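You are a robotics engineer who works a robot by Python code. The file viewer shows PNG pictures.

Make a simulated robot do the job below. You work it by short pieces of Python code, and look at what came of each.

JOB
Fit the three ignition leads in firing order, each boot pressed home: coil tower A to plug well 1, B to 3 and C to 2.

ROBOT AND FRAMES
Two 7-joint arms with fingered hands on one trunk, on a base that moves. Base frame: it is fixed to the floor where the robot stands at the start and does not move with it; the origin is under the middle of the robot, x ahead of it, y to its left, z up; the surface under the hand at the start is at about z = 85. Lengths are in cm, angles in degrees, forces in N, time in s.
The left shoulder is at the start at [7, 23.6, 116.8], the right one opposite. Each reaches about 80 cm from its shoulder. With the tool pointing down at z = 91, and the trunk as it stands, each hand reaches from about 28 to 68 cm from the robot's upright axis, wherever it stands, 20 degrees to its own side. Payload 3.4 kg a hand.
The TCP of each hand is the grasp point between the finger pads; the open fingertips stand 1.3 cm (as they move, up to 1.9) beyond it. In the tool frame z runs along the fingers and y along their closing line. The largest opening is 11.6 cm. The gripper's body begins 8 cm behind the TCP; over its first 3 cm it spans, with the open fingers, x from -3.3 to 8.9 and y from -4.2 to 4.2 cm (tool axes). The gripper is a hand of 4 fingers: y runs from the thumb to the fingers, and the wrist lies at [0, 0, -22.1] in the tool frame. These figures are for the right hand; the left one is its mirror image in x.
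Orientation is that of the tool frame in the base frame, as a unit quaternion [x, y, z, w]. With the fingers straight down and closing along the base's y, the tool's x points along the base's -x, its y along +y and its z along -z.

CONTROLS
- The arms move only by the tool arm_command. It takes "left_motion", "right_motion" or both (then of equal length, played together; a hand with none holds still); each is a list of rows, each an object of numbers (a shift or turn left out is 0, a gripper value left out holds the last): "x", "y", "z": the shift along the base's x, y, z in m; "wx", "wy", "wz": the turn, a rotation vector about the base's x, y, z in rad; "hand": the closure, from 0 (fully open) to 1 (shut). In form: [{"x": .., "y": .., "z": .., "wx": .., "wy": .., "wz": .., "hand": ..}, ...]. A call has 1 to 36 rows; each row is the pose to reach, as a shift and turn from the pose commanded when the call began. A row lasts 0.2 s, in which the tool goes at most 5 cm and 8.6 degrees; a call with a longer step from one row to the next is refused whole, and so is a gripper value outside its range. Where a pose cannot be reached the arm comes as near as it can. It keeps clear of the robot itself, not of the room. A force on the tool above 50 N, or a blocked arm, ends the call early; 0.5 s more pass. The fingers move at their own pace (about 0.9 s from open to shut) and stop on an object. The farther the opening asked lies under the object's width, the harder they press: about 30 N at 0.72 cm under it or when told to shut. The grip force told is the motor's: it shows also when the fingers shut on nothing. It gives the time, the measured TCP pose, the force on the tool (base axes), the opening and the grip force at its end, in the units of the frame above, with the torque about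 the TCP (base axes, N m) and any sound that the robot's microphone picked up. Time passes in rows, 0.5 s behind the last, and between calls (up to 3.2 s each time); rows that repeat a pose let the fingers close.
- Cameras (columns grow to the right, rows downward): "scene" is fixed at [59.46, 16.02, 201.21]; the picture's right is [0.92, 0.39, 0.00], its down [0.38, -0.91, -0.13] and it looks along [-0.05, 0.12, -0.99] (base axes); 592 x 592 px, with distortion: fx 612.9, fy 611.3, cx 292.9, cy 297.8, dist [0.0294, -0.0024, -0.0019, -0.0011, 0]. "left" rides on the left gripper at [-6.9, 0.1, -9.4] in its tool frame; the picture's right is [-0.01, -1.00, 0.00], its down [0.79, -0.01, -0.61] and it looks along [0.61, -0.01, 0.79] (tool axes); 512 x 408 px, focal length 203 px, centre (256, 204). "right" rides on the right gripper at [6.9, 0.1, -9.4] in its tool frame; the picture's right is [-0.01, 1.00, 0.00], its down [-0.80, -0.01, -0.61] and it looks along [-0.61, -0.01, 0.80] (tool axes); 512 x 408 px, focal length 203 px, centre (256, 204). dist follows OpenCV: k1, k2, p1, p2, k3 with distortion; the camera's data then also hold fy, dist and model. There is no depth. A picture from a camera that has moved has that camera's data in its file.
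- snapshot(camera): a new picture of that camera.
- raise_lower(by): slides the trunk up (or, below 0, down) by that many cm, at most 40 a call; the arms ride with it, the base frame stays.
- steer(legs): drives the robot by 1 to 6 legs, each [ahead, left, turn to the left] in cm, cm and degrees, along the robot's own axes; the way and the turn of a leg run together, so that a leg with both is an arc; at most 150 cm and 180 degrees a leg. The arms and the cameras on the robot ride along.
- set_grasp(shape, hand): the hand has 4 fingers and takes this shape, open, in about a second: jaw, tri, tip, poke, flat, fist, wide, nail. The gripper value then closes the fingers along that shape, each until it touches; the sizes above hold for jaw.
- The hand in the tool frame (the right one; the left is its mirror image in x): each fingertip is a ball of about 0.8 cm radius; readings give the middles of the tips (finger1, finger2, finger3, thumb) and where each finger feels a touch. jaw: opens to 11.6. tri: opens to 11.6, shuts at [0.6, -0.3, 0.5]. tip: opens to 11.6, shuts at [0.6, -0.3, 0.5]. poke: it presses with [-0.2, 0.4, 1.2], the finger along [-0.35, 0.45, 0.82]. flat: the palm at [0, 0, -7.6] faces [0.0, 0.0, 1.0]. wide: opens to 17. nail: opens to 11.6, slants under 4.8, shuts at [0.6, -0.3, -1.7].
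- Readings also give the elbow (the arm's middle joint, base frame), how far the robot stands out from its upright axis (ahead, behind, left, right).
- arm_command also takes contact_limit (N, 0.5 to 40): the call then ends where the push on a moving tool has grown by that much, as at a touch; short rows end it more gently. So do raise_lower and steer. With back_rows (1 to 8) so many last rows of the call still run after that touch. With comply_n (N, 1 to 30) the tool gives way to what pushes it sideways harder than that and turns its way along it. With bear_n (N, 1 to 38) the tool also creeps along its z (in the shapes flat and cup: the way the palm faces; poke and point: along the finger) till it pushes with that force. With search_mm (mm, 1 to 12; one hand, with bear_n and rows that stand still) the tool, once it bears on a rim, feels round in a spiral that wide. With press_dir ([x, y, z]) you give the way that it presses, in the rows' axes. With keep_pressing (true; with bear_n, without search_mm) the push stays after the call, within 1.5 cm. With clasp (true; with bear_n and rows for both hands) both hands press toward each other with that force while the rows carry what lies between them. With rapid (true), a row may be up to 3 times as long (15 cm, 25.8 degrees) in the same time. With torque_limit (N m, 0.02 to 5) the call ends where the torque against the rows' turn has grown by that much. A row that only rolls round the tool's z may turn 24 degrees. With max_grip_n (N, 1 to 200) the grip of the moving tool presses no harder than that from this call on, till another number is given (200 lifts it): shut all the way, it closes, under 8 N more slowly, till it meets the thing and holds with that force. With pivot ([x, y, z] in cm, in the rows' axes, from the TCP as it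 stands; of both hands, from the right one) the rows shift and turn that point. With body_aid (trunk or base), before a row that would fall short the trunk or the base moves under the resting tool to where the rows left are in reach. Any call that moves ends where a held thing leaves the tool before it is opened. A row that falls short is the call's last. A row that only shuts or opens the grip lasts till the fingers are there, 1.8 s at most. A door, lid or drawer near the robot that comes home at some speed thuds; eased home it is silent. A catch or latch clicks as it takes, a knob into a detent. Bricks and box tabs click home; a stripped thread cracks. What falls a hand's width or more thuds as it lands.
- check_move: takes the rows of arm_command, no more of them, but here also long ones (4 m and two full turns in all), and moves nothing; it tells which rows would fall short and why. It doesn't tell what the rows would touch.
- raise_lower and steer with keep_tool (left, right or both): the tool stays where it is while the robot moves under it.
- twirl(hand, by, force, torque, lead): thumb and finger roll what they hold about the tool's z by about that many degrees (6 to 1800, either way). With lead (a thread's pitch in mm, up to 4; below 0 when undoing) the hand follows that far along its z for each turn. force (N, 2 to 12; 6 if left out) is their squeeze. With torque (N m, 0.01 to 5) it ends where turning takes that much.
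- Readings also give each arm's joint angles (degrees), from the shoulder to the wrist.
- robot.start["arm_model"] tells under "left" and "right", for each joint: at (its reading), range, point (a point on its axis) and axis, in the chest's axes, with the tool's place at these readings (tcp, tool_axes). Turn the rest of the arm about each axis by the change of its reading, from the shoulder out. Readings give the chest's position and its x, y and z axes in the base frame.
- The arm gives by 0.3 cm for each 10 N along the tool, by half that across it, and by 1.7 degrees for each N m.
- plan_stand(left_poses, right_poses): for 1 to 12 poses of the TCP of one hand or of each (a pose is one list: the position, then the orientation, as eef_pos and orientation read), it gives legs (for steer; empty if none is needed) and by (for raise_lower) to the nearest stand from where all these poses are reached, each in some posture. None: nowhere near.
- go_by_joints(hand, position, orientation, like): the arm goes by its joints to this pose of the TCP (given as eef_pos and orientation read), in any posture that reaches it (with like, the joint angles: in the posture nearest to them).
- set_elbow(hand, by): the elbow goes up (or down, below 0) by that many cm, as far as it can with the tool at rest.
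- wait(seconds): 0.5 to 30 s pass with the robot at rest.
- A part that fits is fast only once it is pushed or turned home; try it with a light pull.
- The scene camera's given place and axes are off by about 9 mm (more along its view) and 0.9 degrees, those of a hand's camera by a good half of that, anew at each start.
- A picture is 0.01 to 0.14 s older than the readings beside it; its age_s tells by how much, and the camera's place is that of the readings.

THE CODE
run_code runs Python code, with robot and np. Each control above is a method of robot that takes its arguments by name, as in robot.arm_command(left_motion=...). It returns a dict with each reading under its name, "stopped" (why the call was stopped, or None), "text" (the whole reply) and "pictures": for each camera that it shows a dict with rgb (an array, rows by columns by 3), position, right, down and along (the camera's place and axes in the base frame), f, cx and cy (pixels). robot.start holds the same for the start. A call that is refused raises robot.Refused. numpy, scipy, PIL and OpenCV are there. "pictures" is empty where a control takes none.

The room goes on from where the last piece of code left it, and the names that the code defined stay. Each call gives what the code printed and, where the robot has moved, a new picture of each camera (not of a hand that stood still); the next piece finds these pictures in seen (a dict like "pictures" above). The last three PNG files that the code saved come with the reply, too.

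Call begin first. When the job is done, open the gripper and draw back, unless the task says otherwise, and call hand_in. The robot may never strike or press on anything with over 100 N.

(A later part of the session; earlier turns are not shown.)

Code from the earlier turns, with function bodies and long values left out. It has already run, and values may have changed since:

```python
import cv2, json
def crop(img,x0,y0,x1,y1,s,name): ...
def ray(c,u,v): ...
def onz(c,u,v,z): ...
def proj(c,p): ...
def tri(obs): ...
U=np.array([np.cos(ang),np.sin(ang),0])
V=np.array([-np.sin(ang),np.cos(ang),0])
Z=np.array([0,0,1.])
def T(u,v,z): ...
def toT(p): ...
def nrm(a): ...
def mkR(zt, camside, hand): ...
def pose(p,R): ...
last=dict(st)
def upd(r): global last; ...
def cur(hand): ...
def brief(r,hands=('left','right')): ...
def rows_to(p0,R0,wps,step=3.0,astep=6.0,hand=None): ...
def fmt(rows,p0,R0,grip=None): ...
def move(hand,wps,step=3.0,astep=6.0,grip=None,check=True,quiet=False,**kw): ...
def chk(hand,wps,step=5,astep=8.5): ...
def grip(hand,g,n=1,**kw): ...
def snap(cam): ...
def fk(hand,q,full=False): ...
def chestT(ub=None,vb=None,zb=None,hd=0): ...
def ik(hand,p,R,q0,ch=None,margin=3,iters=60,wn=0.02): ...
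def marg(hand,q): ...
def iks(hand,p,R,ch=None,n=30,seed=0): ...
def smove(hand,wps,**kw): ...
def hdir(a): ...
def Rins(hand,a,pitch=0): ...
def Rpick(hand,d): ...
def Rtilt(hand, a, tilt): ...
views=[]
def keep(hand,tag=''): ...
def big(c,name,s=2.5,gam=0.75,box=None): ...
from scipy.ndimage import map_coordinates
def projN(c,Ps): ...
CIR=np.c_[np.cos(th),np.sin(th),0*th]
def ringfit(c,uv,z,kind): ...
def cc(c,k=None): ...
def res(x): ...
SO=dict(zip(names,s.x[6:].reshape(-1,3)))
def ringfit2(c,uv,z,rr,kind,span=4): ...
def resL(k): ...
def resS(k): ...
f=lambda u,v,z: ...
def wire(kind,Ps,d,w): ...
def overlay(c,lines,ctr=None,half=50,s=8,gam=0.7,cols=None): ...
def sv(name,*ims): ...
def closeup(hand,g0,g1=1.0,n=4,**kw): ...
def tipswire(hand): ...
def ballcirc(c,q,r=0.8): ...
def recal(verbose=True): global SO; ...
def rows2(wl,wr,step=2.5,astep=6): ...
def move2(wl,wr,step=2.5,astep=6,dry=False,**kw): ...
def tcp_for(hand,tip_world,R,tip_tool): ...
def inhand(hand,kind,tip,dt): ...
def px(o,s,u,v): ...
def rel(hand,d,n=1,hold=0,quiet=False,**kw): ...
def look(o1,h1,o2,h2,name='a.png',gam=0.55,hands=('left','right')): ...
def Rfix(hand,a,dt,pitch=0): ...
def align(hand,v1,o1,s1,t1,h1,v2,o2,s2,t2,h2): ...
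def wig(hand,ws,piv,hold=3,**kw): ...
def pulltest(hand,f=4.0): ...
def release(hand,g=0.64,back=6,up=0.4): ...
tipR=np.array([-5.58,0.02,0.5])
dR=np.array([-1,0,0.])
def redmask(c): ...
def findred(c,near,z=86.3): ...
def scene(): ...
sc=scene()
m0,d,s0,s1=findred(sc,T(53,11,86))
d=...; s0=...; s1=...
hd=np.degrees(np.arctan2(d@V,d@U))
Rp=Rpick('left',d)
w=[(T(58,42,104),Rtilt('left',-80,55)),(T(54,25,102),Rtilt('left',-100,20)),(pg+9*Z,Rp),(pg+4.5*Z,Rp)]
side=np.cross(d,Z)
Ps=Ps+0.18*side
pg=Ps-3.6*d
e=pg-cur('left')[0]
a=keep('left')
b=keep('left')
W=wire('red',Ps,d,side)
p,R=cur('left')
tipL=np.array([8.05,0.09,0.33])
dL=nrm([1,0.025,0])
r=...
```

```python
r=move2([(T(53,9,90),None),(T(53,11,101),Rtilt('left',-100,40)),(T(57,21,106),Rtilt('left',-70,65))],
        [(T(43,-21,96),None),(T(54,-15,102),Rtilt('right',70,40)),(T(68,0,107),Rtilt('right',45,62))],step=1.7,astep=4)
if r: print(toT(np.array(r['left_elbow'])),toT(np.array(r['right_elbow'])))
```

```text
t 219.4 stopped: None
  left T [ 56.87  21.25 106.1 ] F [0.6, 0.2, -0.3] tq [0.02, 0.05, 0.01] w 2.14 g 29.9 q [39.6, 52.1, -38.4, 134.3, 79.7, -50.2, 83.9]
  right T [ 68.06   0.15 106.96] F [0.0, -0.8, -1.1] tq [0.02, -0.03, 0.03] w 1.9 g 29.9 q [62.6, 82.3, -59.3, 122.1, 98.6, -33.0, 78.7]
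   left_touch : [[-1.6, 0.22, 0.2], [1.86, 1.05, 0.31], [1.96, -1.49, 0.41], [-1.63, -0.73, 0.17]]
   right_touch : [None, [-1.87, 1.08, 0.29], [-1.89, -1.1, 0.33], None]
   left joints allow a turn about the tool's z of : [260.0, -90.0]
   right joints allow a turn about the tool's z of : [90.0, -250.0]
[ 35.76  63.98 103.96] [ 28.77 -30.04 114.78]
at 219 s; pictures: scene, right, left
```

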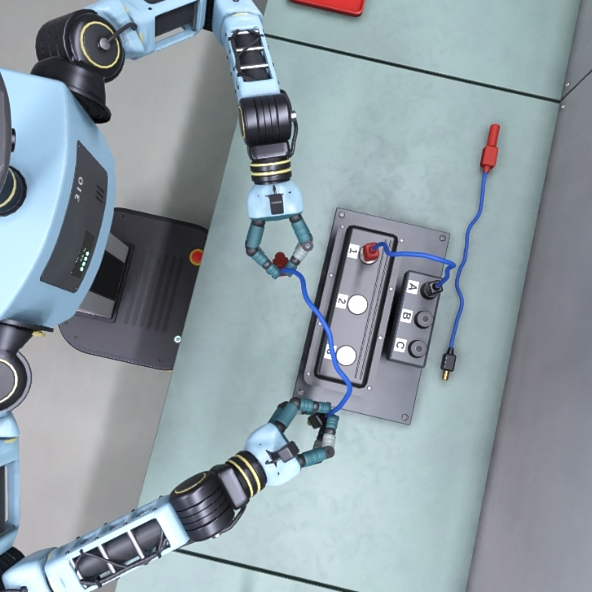

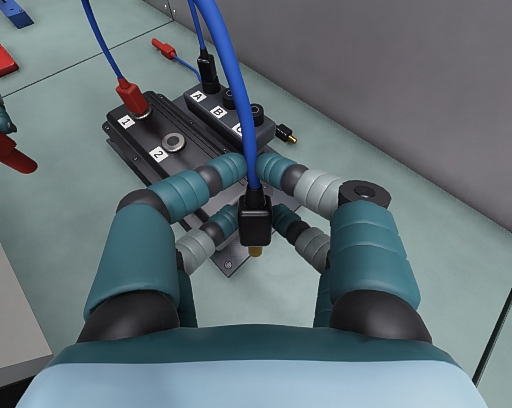

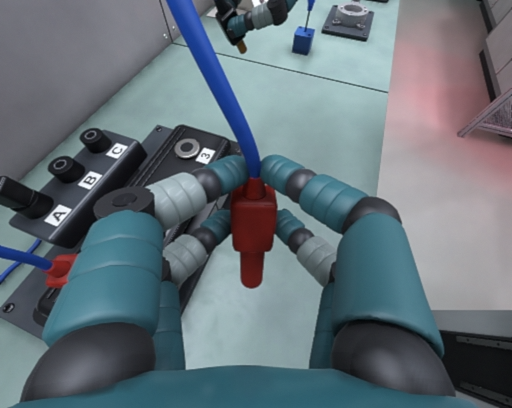

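```python
RB=Rins('right',30);pB=tcp_for('right',SO['B']+T(0.08,0,-0.1)+1.5*Z,RB,tipR)
r=move2([(T(59,22,106),Rtilt('left',-62,68)),(T(62,22,105.5),Rtilt('left',-55,70)),(None,None)],
        [(T(74,9,107),Rtilt('right',28,70)),(pB+3*Z-1.5*hdir(30),RB),(pB,RB)],step=1.5,astep=4)
if r:
    print(toT(np.array(r['left_elbow'])),toT(np.array(r['right_elbow'])))
    j1=keep('right');j2=keep('left')
    W=inhand('right','blk',tipR,dR)+[SO['B']+0.62*np.vstack([CIR,CIR[:1]])]
    sv('a.png',overlay(views[j1],W,half=50,s=7),overlay(views[j2],W,half=35,s=10))
```

```text
t 224.4 stopped: None
  left T [ 62.19  21.84 105.45] F [-0.4, -0.6, -1.1] tq [0.01, 0.02, 0.04] w 2.14 g 30.1 q [33.8, 47.8, -38.5, 133.7, 54.1, -45.8, 101.4]
  right T [ 81.65  19.52 103.12] F [0.3, -0.5, -0.7] tq [0.01, -0.02, 0.01] w 1.88 g 30.8 q [41.8, 24.7, -51.1, 93.8, -10.0, -22.6, 144.9]
   left_touch : [[-1.65, 0.17, 0.2], [1.88, 1.1, 0.32], [1.96, -1.47, 0.41], [-1.63, -0.7, 0.25]]
   right_touch : [None, [-1.91, 1.11, 0.34], [-1.87, -1.1, 0.26], None]
   left joints allow a turn about the tool's z of : [360.0, -110.0]
   right joints allow a turn about the tool's z of : [110.0, -360.0]
[ 34.79  62.67 101.26] [ 41.04 -12.97  98.29]
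crop origin 204 187 scale 7
crop origin 85 99 scale 10
at 224 s; pictures: scene, right, left, a.png
```

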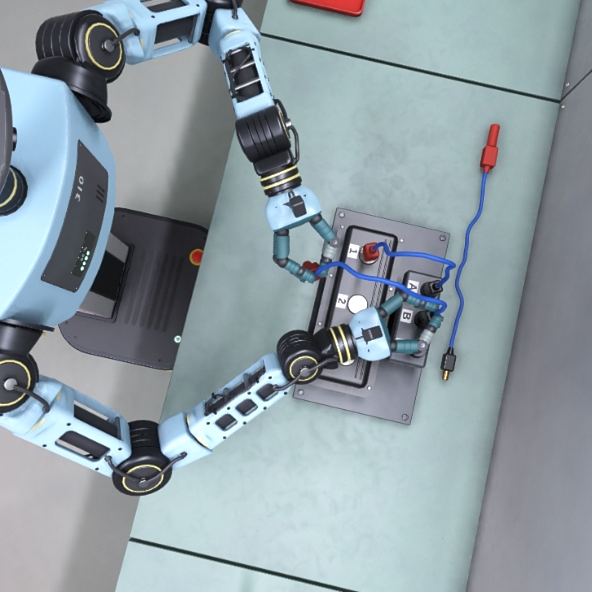

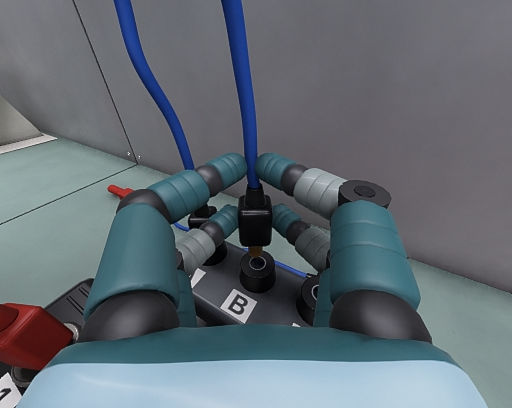

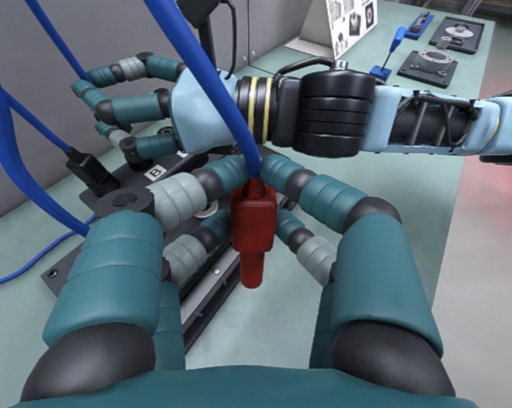

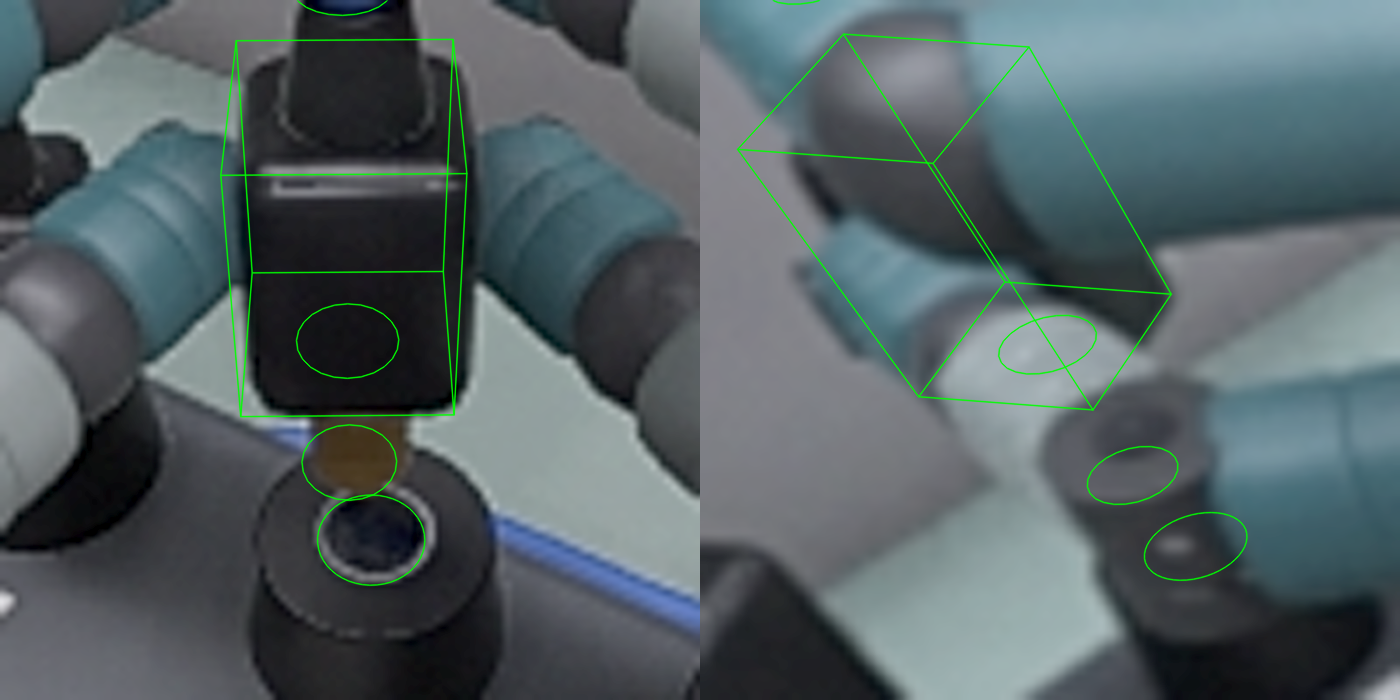

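```python
def own(hand,v,o,s,t,h,zh,xt):
    c=cc(views[v]);ho=onz(c,*px(o,s,*h),zh)
    p,R=views[v]['tcp'],views[v]['R'];oo,dd=ray(c,*px(o,s,*t));xa=R.apply([1,0,0])
    tp=oo+dd*((xt-(oo-p)@xa)/(dd@xa))
    print('tip',toT(tp),'hole',toT(ho),'d',toT(ho-tp),'tip in tool',R.inv().apply(tp-p));return tp,ho
tp,ho=own('right',j1,(204,187),7,(359,455),(375,531),96.1,-5.55)
print(toT(SO['B']))
r=rel('right',ho-tp+0.5*Z,n=3)
j1,j2=look((255,251),25,(135,150),30,hands=('right','left'))
```

```text
tip [82.19 19.69 97.57] hole [82.35 19.57 96.1 ] d [ 0.17 -0.11 -1.47] tip in tool [-5.55  0.13  0.56]
[82.19 19.54 96.18]
t 225.5 stopped None [ 81.95  19.3  102.23] F [-0.52  0.5  -0.5 ] tq [0.03, 0.01, 0.04] w 1.88 29.7
    right_touch : [None, [-1.86, 1.19, 0.22], [-1.95, -1.11, 0.34], None]
crop origin 230 226 scale 14.0
crop origin 105 120 scale 11.666666666666666
at 225 s; pictures: scene, right, a.png
```

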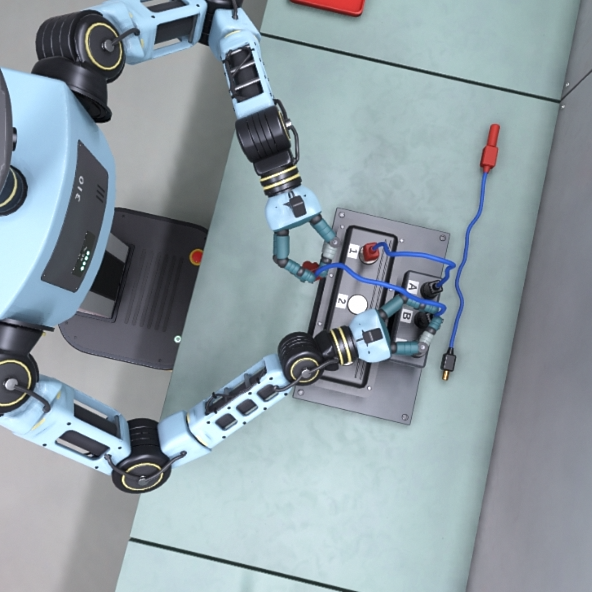

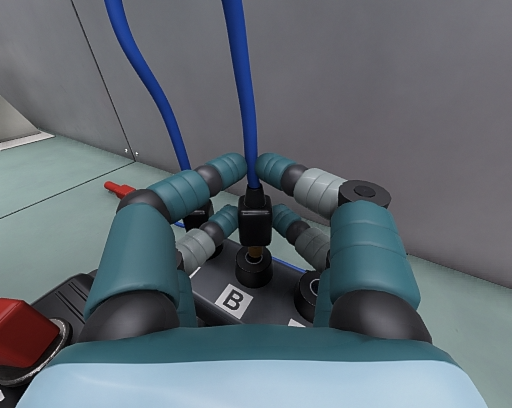

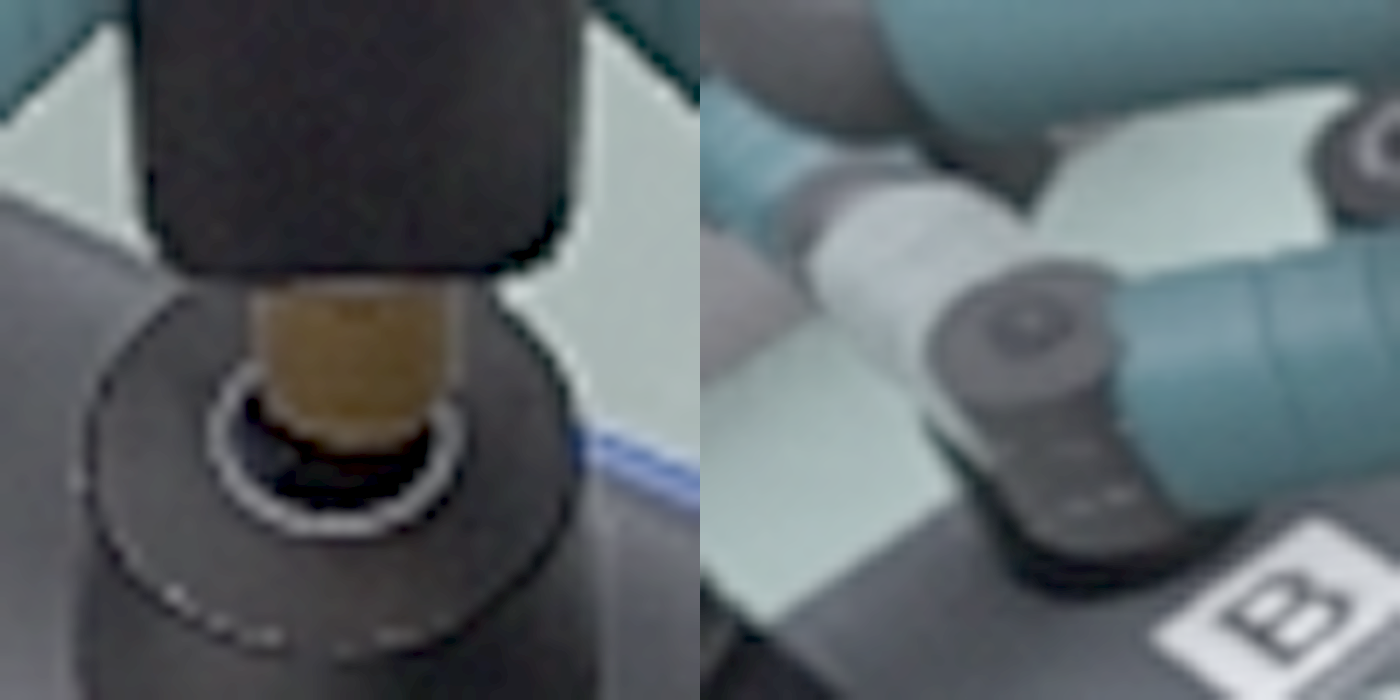

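```python
r=rel('right',0.12*hdir(120))
a=keep('right')
r=rel('right',-1.1*Z,n=8,contact_limit=5)
b=keep('right')
sv('a.png',*[overlay(views[i],[],ctr=(255,251),half=25,s=14,gam=0.55) for i in(a,b)])
```

```text
t 226.0 stopped None [ 81.89  19.37 102.21] F [ 0.1   0.59 -0.1 ] tq [0.03, 0.01, 0.03] w 1.88 29.9
    right_touch : [None, [-1.9, 1.1, 0.27], [-1.93, -1.12, 0.26], None]
t 227.8 stopped None [ 81.98  19.32 101.27] F [ 0.19 -0.64  2.7 ] tq [-0.01, 0.0, 0.02] w 1.88 30.3
    right_touch : [None, [-1.93, 1.15, 0.33], [-1.93, -1.12, 0.39], None]
crop origin 230 226 scale 14
crop origin 230 226 scale 14
at 228 s; pictures: scene, right, a.png
```

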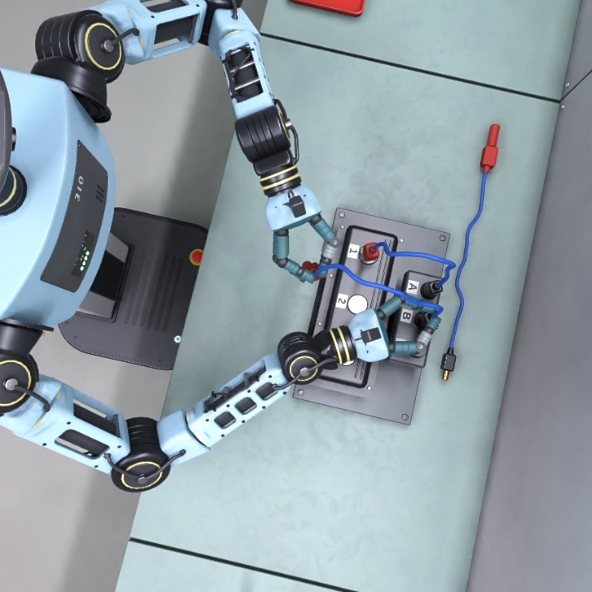

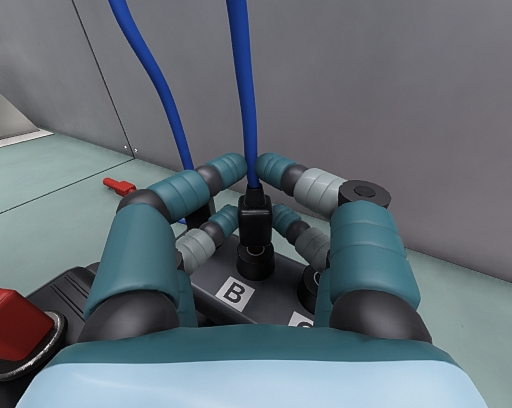

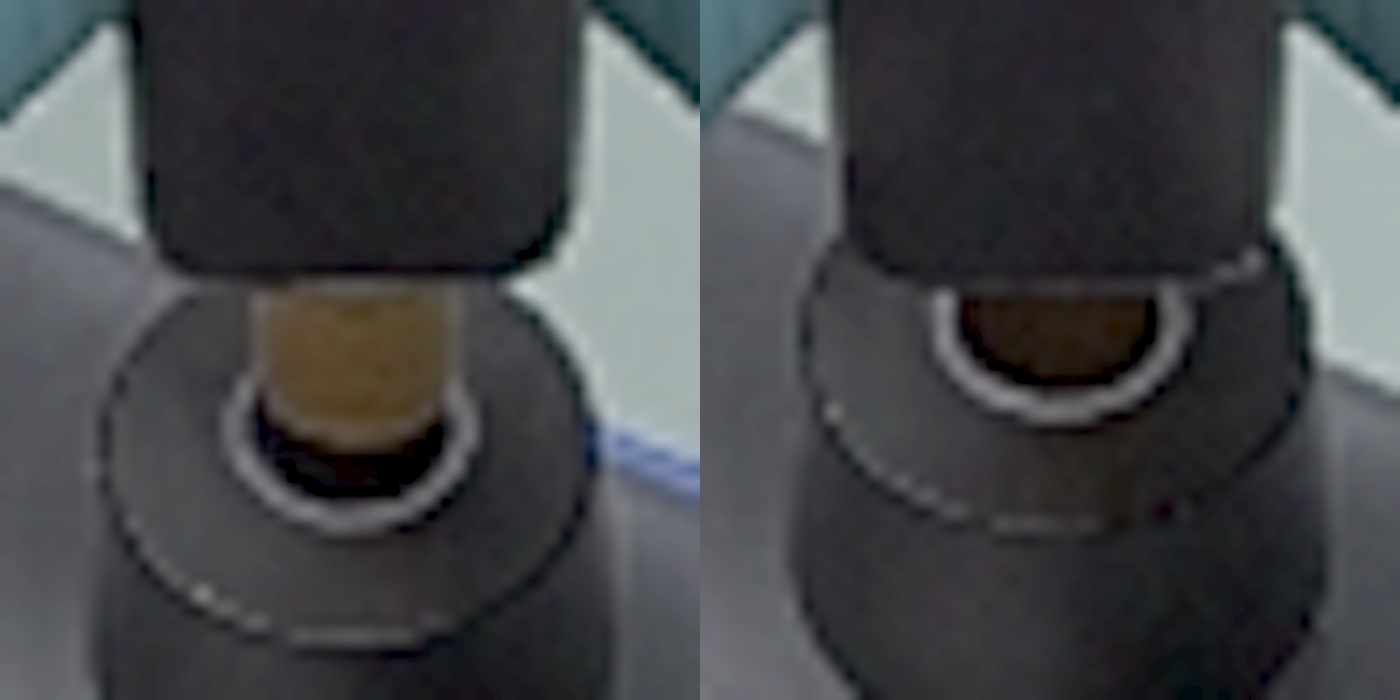

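```python
r=rel('right',-1.5*Z,n=9,contact_limit=9)
a=keep('right')
r=rel('right',T(0,0,0),n=14,bear_n=30,press_dir=[0,0,-1])
b=keep('right')
sv('a.png',*[overlay(views[i],[],ctr=(255,235),half=35,s=10,gam=0.55) for i in(a,b)])
```

```text
t 230.2 stopped stopped in row 9 (right hand): the force on the tool changed by as much as was asked; the commanded pose now lies on the row's line, as far along as the tool got [ 81.9   19.27 100.48] F [-0.73 -1.9   2.8 ] tq [-0.01, -0.03, 0.0] w 1.87 29.9
    right_touch : [None, [-1.87, 1.11, 0.28], [-1.97, -1.13, 0.27], None]
    stopped in row 9 (right hand) : the force on the tool changed by as much as was asked; the commanded pose now lies on the row's line, as far along as the tool got
t 233.1 stopped None [81.8  19.49 99.9 ] F [ 2.24 -2.31 30.  ] tq [-0.01, -0.16, -0.01] w 1.88 30.1
    right_mean force : [2.54, -2.03, 23.19]
    right_touch : [None, [-1.81, 1.16, 0.4], [-1.9, -1.11, 0.28], None]
    heard : snap
crop origin 220 200 scale 10
crop origin 220 200 scale 10
at 233 s; pictures: scene, right, a.png
```

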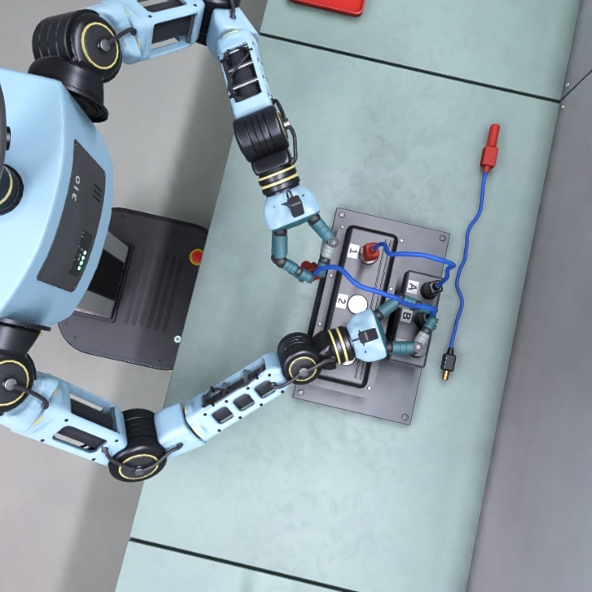

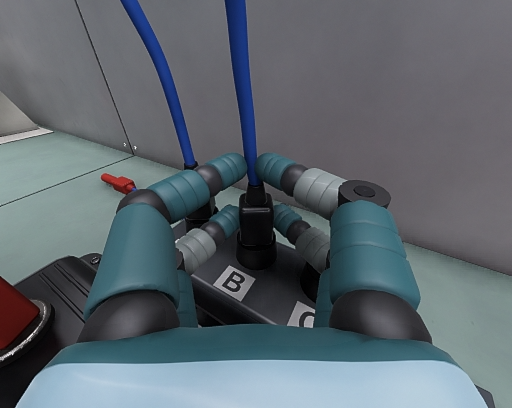

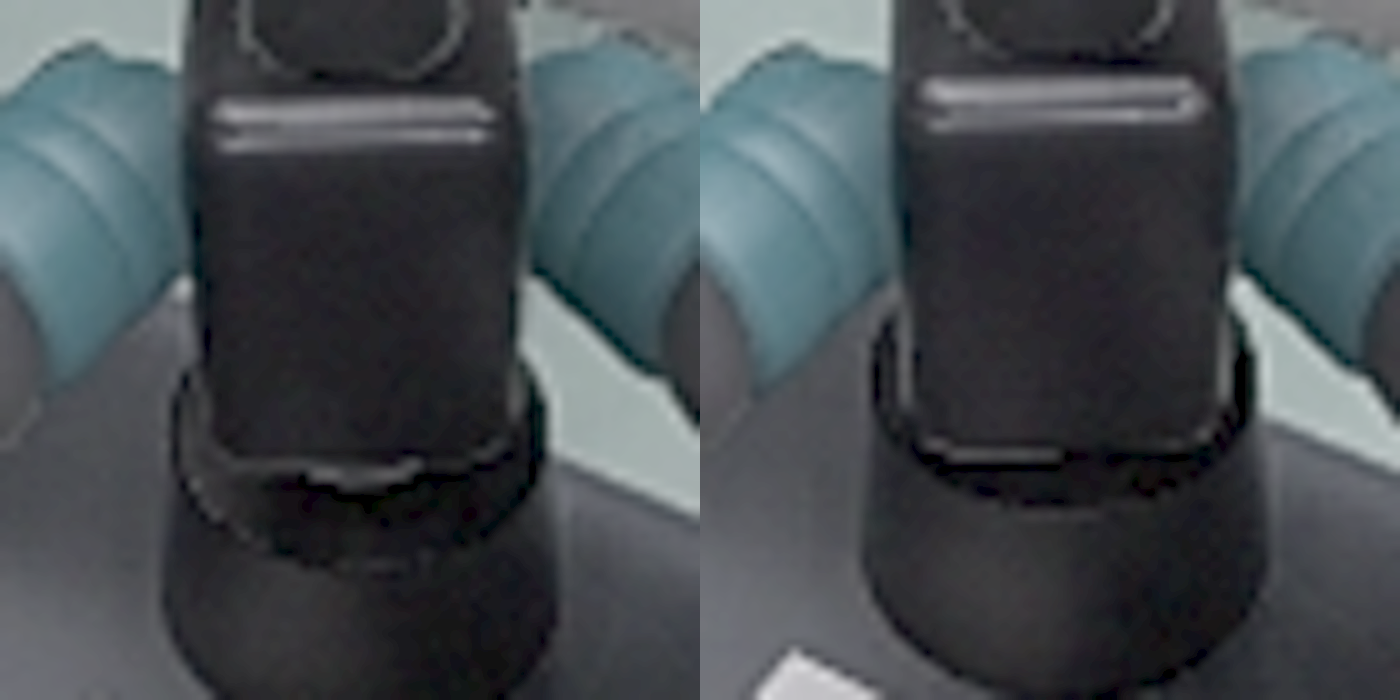

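```python
pulltest('right')
r=release('right',g=0.7,back=6,up=0.8)
```

```text
z 99.93 F [1.1, -2.7, 21.2] None
  z 100.01 F [0.8, -2.4, 12.1] None
  z 100.05 F [0.4, -1.6, 4.9] None
  z 99.98 F [-2.0, -1.4, -0.2] None
  z 100.0 F [-1.5, -0.8, -2.8] None
  z 100.02 F [-2.4, -0.1, -8.3] None
  back z 99.99 F [0.1, -2.1, -1.8]
opened 3.39 [-0.3, 0.0, 0.0] None
t 242.9 stopped: None
  right T [ 76.88  16.37 100.77] F [-0.3, -0.2, -0.1] tq [-0.02, 0.02, -0.02] w 3.43 g 0.1 q [30.5, 32.4, -47.1, 106.4, -14.5, -23.2, 146.8]
   left_touch : [[-1.53, 0.09, 0.32], [1.96, 1.19, 0.26], [1.89, -1.54, 0.46], [-1.57, -0.59, 0.16]]
   right joints allow a turn about the tool's z of : [120.0, -360.0]
  err [ 0.18  0.01 -0.06] 0.2
at 243 s; pictures: scene, right
```

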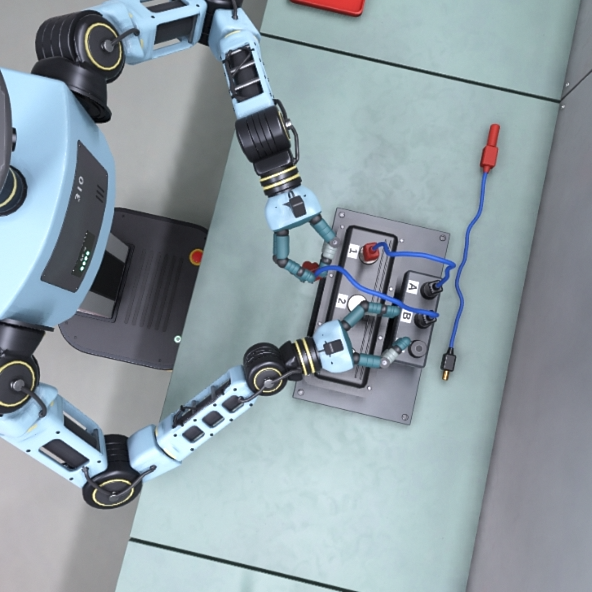

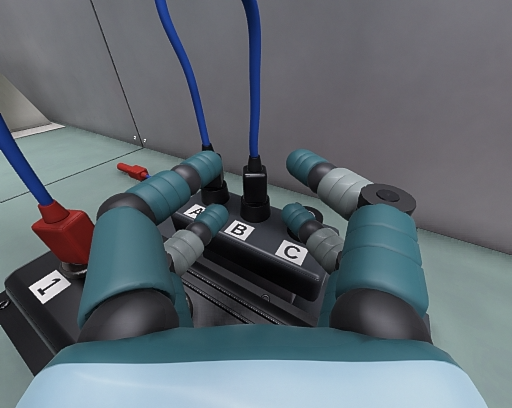

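```python
r=smove('right',[(T(72,9,103),Rtilt('right',45,78)),(T(65.5,-2,101),Rtilt('right',68,80))],step=2.5,astep=4)
r=grip('right',0.0,2)
R3=Rfix('left',-25,dL);p3=tcp_for('left',SO['w3']+1.5*Z,R3,tipL)
r=smove('left',[(T(66,16,107),Rtilt('left',-38,80)),(p3+2*Z,R3),(p3,R3)],step=1.5,astep=4)
if r:
    print(toT(np.array(r['left_elbow'])))
    j1=keep('left');j2=keep('right')
    W=inhand('left','red',tipL,dL)+[SO['w3']+0.95*np.vstack([CIR,CIR[:1]]),SO['w3']+1.68*np.vstack([CIR,CIR[:1]])]
    sv('a.png',overlay(views[j1],W,half=70,s=5),overlay(views[j2],W,half=70,s=5))
```

```text
t 246.6 stopped: None
  right T [ 65.38  -1.86 100.91] F [0.4, 0.3, 0.5] tq [0.02, 0.02, 0.01] w 3.43 g 0.0 q [112.5, 78.8, -134.8, 102.7, 8.4, 45.0, 157.2]
   left_touch : [[-1.58, 0.22, 0.21], [1.94, 1.08, 0.25], [1.93, -1.49, 0.41], [-1.54, -0.57, 0.3]]
   right joints allow a turn about the tool's z of : [20.0, -340.0]
  err [-0.14  0.12 -0.09] 0.32
t 251.5 stopped: None
  left T [ 70.29  11.17 104.  ] F [-0.3, -0.1, -0.6] tq [-0.04, 0.02, 0.06] w 2.11 g 30.3 q [21.5, 3.3, -48.8, 109.9, -30.4, -43.1, 133.9]
   left_touch : [[-1.6, 0.23, 0.15], [1.88, 1.21, 0.29], [1.87, -1.39, 0.42], [-1.56, -0.52, 0.27]]
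   left joints allow a turn about the tool's z of : [360.0, -30.0]
  err [-0.07  0.4  -0.03] 0.12
[34.42 43.21 91.54]
crop origin 180 187 scale 5
crop origin 184 58 scale 5
at 252 s; pictures: scene, right, left, a.png
```

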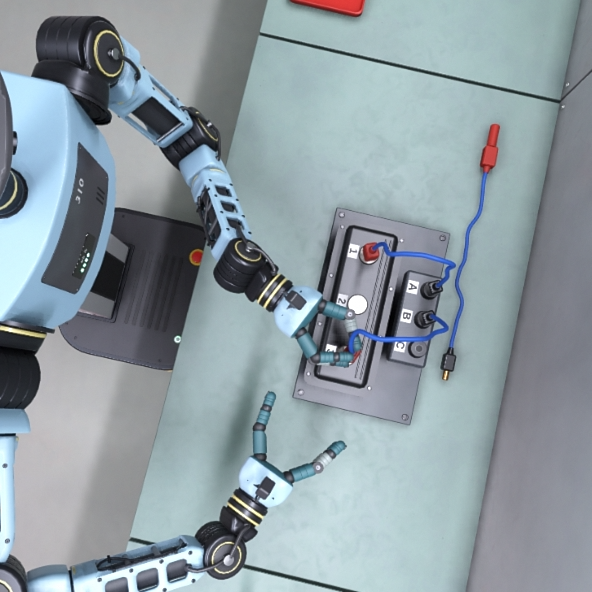

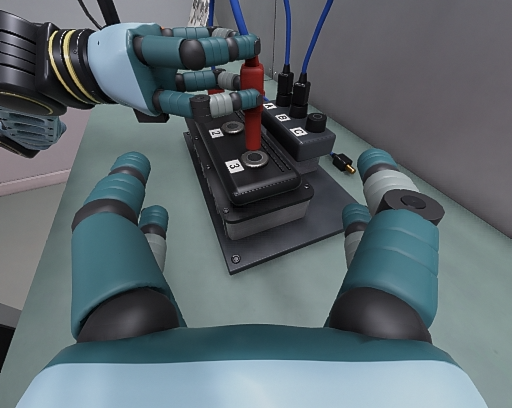

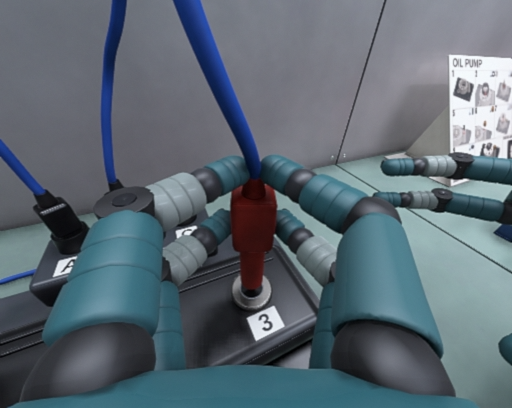

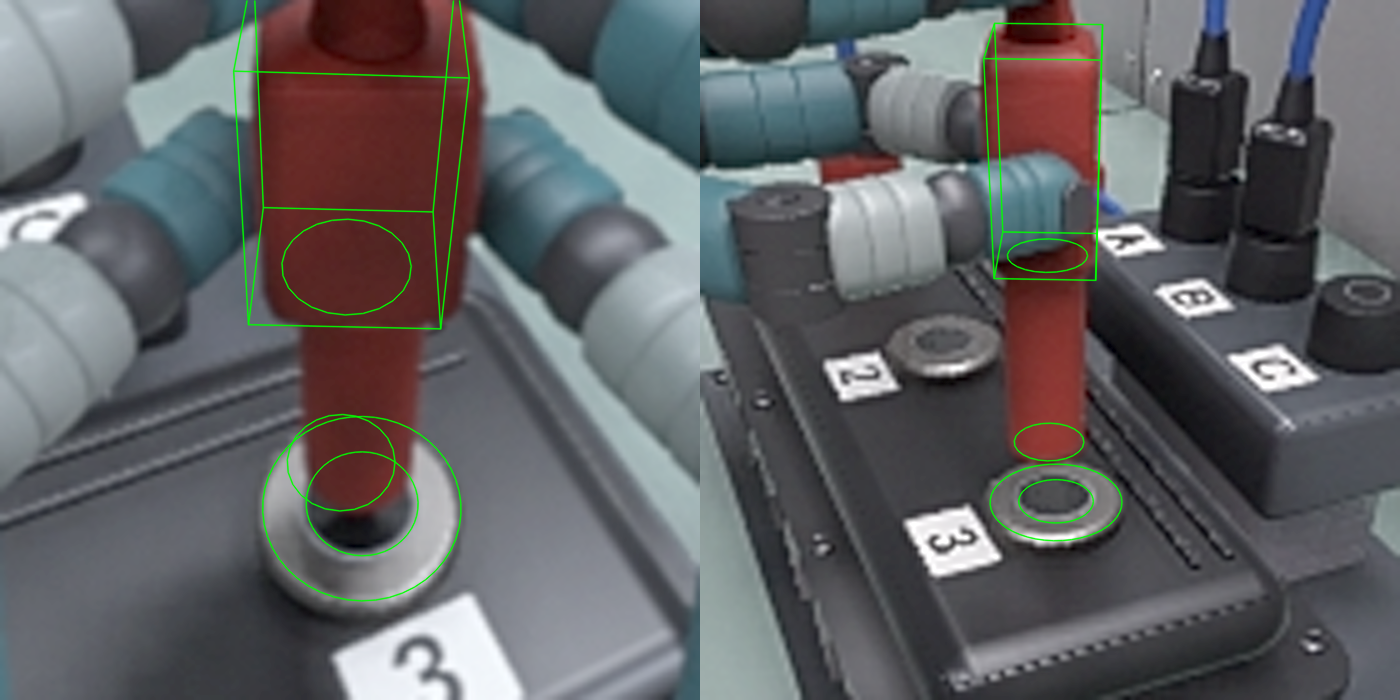

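```python
def redscore(c):
    im=c['rgb'].astype(float);return (im[...,0]-im[...,1:].mean(2))/(im.sum(2)/3+20)
def axis_plane(c,p0,p1,rad,ss):
    # p0,p1: rough world axis ends; returns mid points of the red outline across the axis
    c2=cc(c);sc_=redscore(c);pts=[]
    for s_ in ss:
        P_=p0+(p1-p0)*s_;q=proj(c2,P_);t=nrm(proj(c2,p1)-proj(c2,p0));n=np.array([-t[1],t[0]])
        w=rad*c['f']/((P_-c2['position'])@c2['along'])
        x=np.arange(-w*1.5,w*1.5,0.05);v=map_coordinates(sc_,[q[1]+n[1]*x,q[0]+n[0]*x],order=1)
        mid_=np.median(v[np.abs(x)<w*0.5]);i0=len(x)//2
        l=i0
        while l>0 and v[l]>mid_*0.45:l-=1
        r_=i0
        while r_<len(x)-1 and v[r_]>mid_*0.45:r_+=1
        if l==0 or r_==len(x)-1:continue
        pts.append((q+n*(x[l]+x[r_])/2,(x[r_]-x[l])/2/w*rad))
    return pts
def fitaxis(vs,tip,d):
    Ns=[]
    for v,segs in vs:
        c=views[v];pts=[]
        for (a,b,rad) in segs:
            pp=axis_plane(c,tip-d*a,tip-d*b,rad,np.linspace(0,1,12));md=np.median([w for q,w in pp])
            pp=[(q,w) for q,w in pp if abs(w-md)<0.06];pts+=[q for q,w in pp];print('  seg',a,b,len(pp),round(md,2))
        D=np.array([ray(cc(c),*q)[1] for q in pts]);n=np.linalg.svd(D)[2][-1];Ns.append(n)
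        print('  resid px',np.std(D@n)*203)
    ax=nrm(np.cross(*Ns));return ax if ax[2]<0 else -ax
tp,ho=align('left',j1,(180,187),5,(358,461),(357,500),j2,(184,58),5,(1047,440),(1058,500))
ax=fitaxis([(j1,[(0.3,2.3,0.86),(5.6,8.0,1.3)]),(j2,[(0.6,3.7,0.86),(7.0,8.0,1.15)])],tp,-Z)
print('axis lean deg',np.degrees(toT(ax)[:2]))
```

```text
tip [70.37 10.73 96.11] hole [70.63 10.57 94.43] [0.04, 0.04] [0.01, 0.01] d [ 0.25 -0.16 -1.67] tip in tool [ 7.9  -0.17  0.27]
  seg 0.3 2.3 12 0.85
  seg 5.6 8.0 8 1.32
  resid px 0.10660450652476111
  seg 0.6 3.7 12 0.91
  seg 7.0 8.0 12 1.1
  resid px 0.23398799893525507
axis lean deg [ 0.22 -0.7 ]
at 252 s; pictures: none, as the robot has not moved
```

```python
p,R=cur('left')
r=wig('left',[0.8*U+0.45*V],tp-p,hold=1)
r=rel('left',(ho-tp)+0.5*Z,n=3)
j1,j2=look((251,280),30,(255,153),20,hands=('left','right'),gam=0.6)
ax=fitaxis([(j1,[(0.3,2.3,0.86),(5.6,8.0,1.3)]),(j2,[(0.6,3.7,0.86),(7.0,8.0,1.15)])],ho+0.5*Z,-Z)
print('axis lean deg',np.degrees(toT(ax)[:2]))
```

```text
t 252.3 stopped None [ 70.28  10.71 104.1 ] F [ 0.58  0.41 -0.1 ] tq [0.   0.02 0.06] heard None
t 253.3 stopped None [ 70.71  10.55 102.98] F [ 0.81  0.57 -0.7 ] tq [-0.06, -0.03, 0.02] w 2.11 30.1
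    left_touch : [[-1.6, 0.3, 0.28], [1.86, 1.2, 0.24], [1.87, -1.4, 0.4], [-1.63, -0.6, 0.17]]
crop origin 221 250 scale 11.666666666666666
crop origin 235 133 scale 17.5
  seg 0.3 2.3 12 0.83
  seg 5.6 8.0 10 1.32
  resid px 0.13340999134212592
  seg 0.6 3.7 12 0.91
  seg 7.0 8.0 12 1.1
  resid px 0.15380113326300673
axis lean deg [-0.05  0.19]
at 253 s; pictures: scene, left, a.png
```

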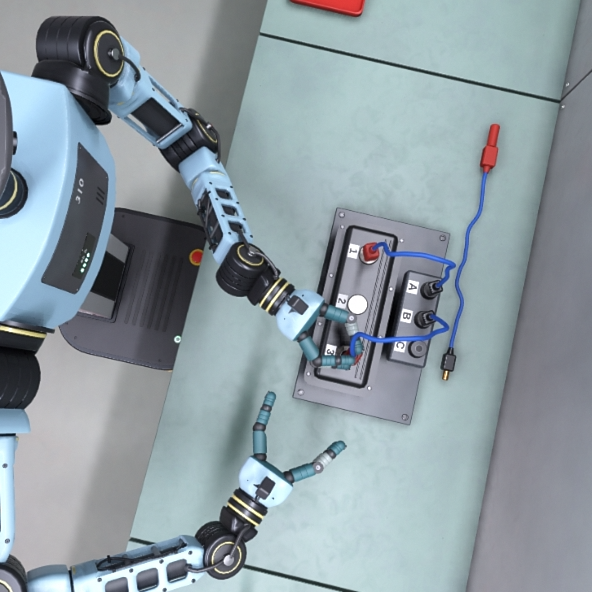

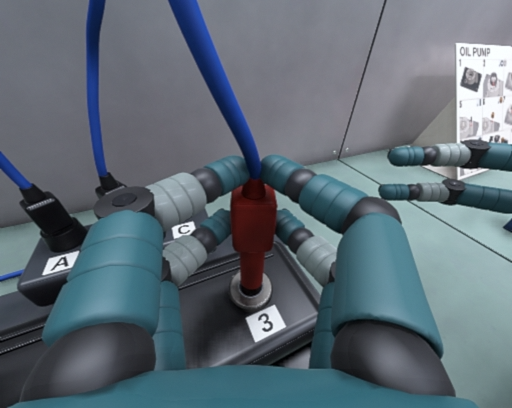

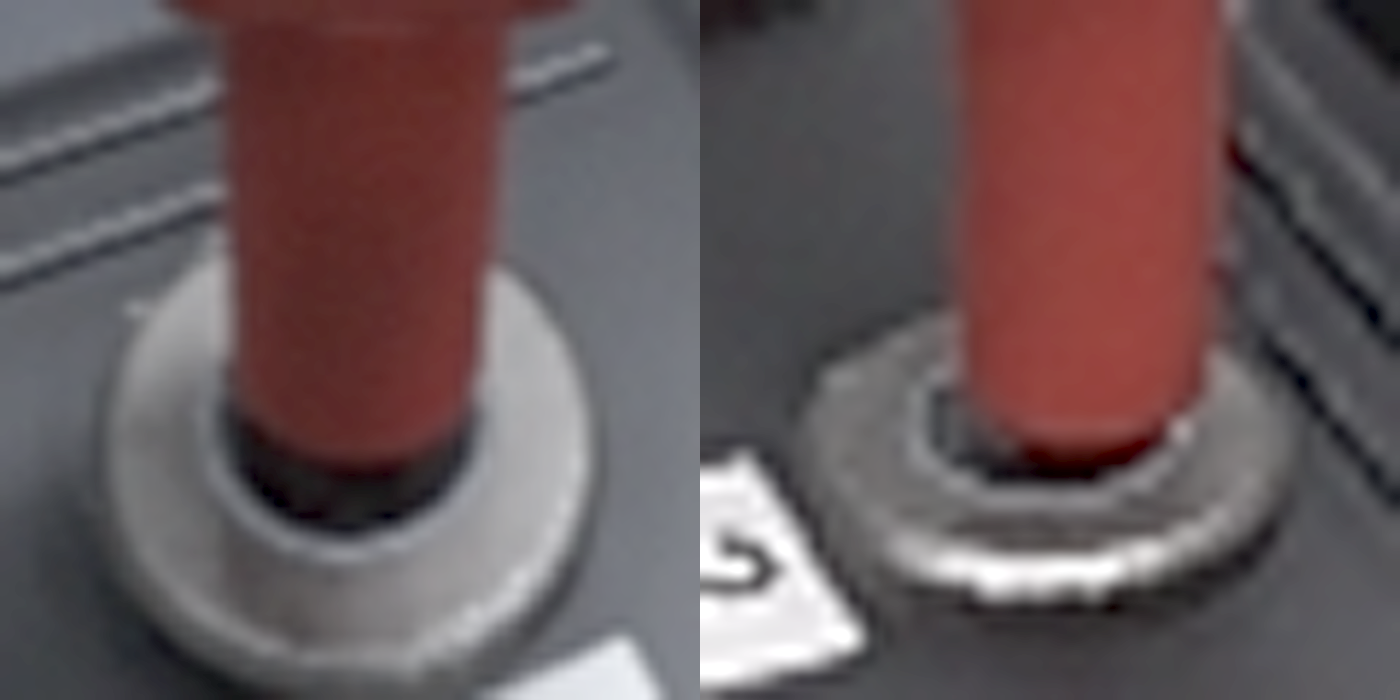

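```python
r=rel('left',-0.23*hdir(-22)+0.07*hdir(65),hold=2)
j1,j2=look((251,280),30,(255,153),20,hands=('left','right'),gam=0.6)
```

```text
t 254.2 stopped None [ 70.43  10.79 102.88] F [-1.04 -0.13 -0.3 ] tq [-0.04, 0.0, 0.02] w 2.11 30.3
    left_mean force : [-0.72, 0.04, -0.52]
    left_touch : [[-1.56, 0.3, 0.14], [1.98, 1.23, 0.29], [1.83, -1.36, 0.45], [-1.58, -0.64, 0.18]]
crop origin 221 250 scale 11.666666666666666
crop origin 235 133 scale 17.5
at 254 s; pictures: scene, a.png
```

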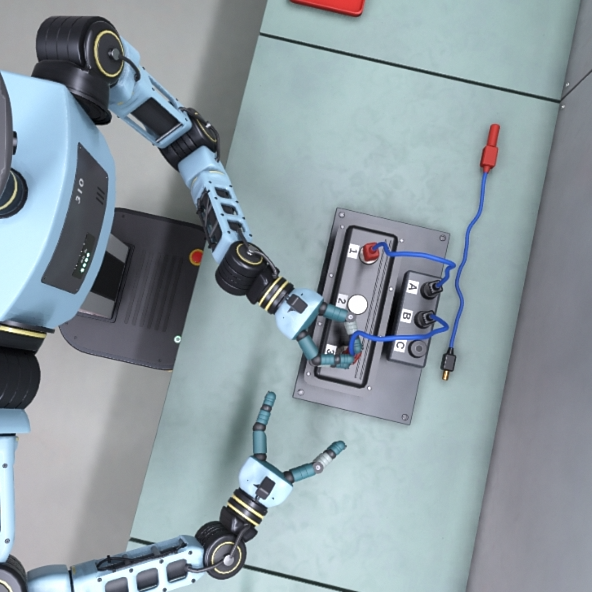

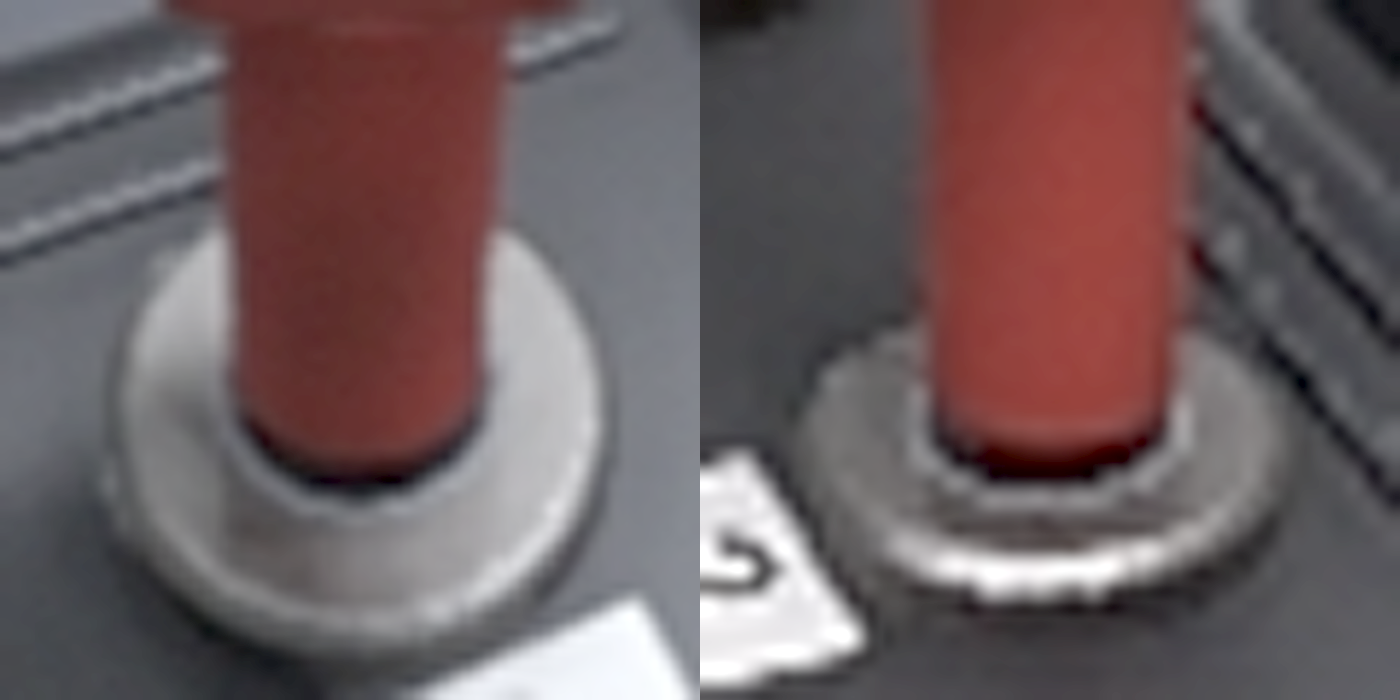

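```python
r=rel('left',-1.6*Z,n=8,contact_limit=6)
if not r['stopped']: r=rel('left',-3.6*Z,n=14,contact_limit=10)
print('elbow',toT(np.array(last['left_elbow'])))
j1,j2=look((251,240),40,(255,140),30,hands=('left','right'),gam=0.6)
```

```text
t 256.2 stopped None [ 70.24  10.81 101.36] F [-0.51  0.59 -0.7 ] tq [-0.02, 0.01, 0.0] w 2.11 30.3
    left_touch : [[-1.58, 0.35, 0.12], [1.79, 1.26, 0.31], [1.88, -1.42, 0.46], [-1.64, -0.59, 0.25]]
t 258.4 stopped stopped in row 9 (left hand): the force on the tool changed by as much as was asked; the commanded pose now lies on the row's line, as far along as the tool got [ 70.39  10.76 100.07] F [-0.03  0.41 -0.1 ] tq [-0.03, -0.01, 0.0] w 2.1 30.2
    left_touch : [[-1.58, 0.1, 0.2], [1.97, 1.21, 0.28], [1.86, -1.41, 0.38], [-1.59, -0.63, 0.23]]
    stopped in row 9 (left hand) : the force on the tool changed by as much as was asked; the commanded pose now lies on the row's line, as far along as the tool got
elbow [32.42 43.   90.14]
crop origin 211 200 scale 8.75
crop origin 225 110 scale 11.666666666666666
at 258 s; pictures: scene, left, a.png
```

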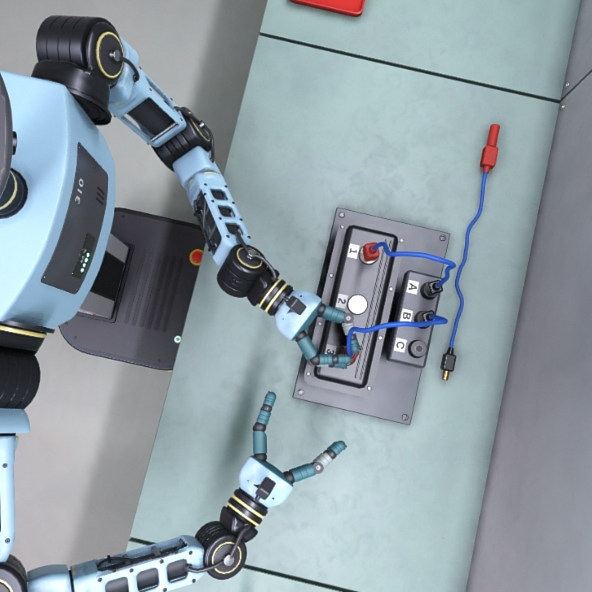

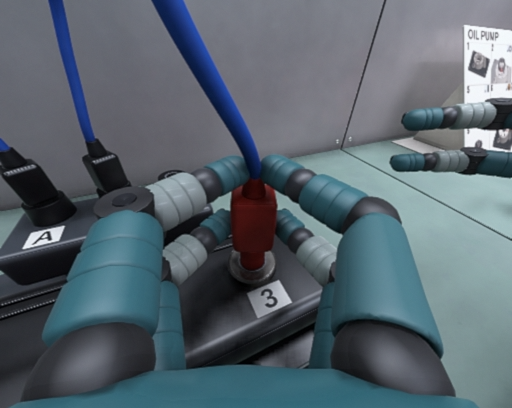

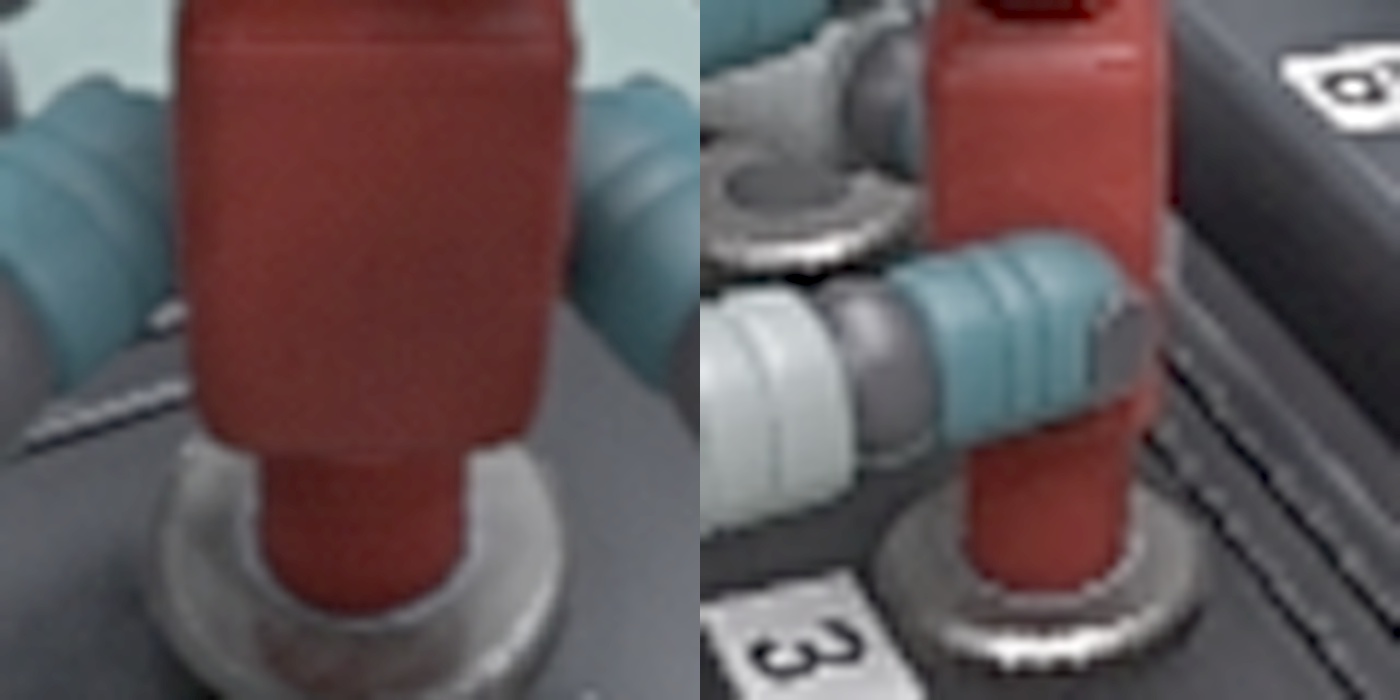

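```python
piv=0.3*hdir(-25)-6.5*Z
def rock(a,n=8,turns=1): 
    return [a*min(1,(i+1)/2)*(np.cos(2*np.pi*i/n)*U+np.sin(2*np.pi*i/n)*V) for i in range(n*turns)]+[np.zeros(3)]
r=wig('left',rock(0.7),piv,hold=4,bear_n=20,press_dir=[0,0,-1])
print('elbow',toT(np.array(last['left_elbow'])))
j1,j2=look((251,240),40,(255,140),30,hands=('left','right'),gam=0.6)
```

```text
t 261.6 stopped None [70.42 10.8  98.92] F [ 0.28  1.07 15.  ] tq [-0.01 -0.01  0.02] heard None
elbow [31.91 43.01 90.23]
crop origin 211 200 scale 8.75
crop origin 225 110 scale 11.666666666666666
at 262 s; pictures: scene, left, a.png
```

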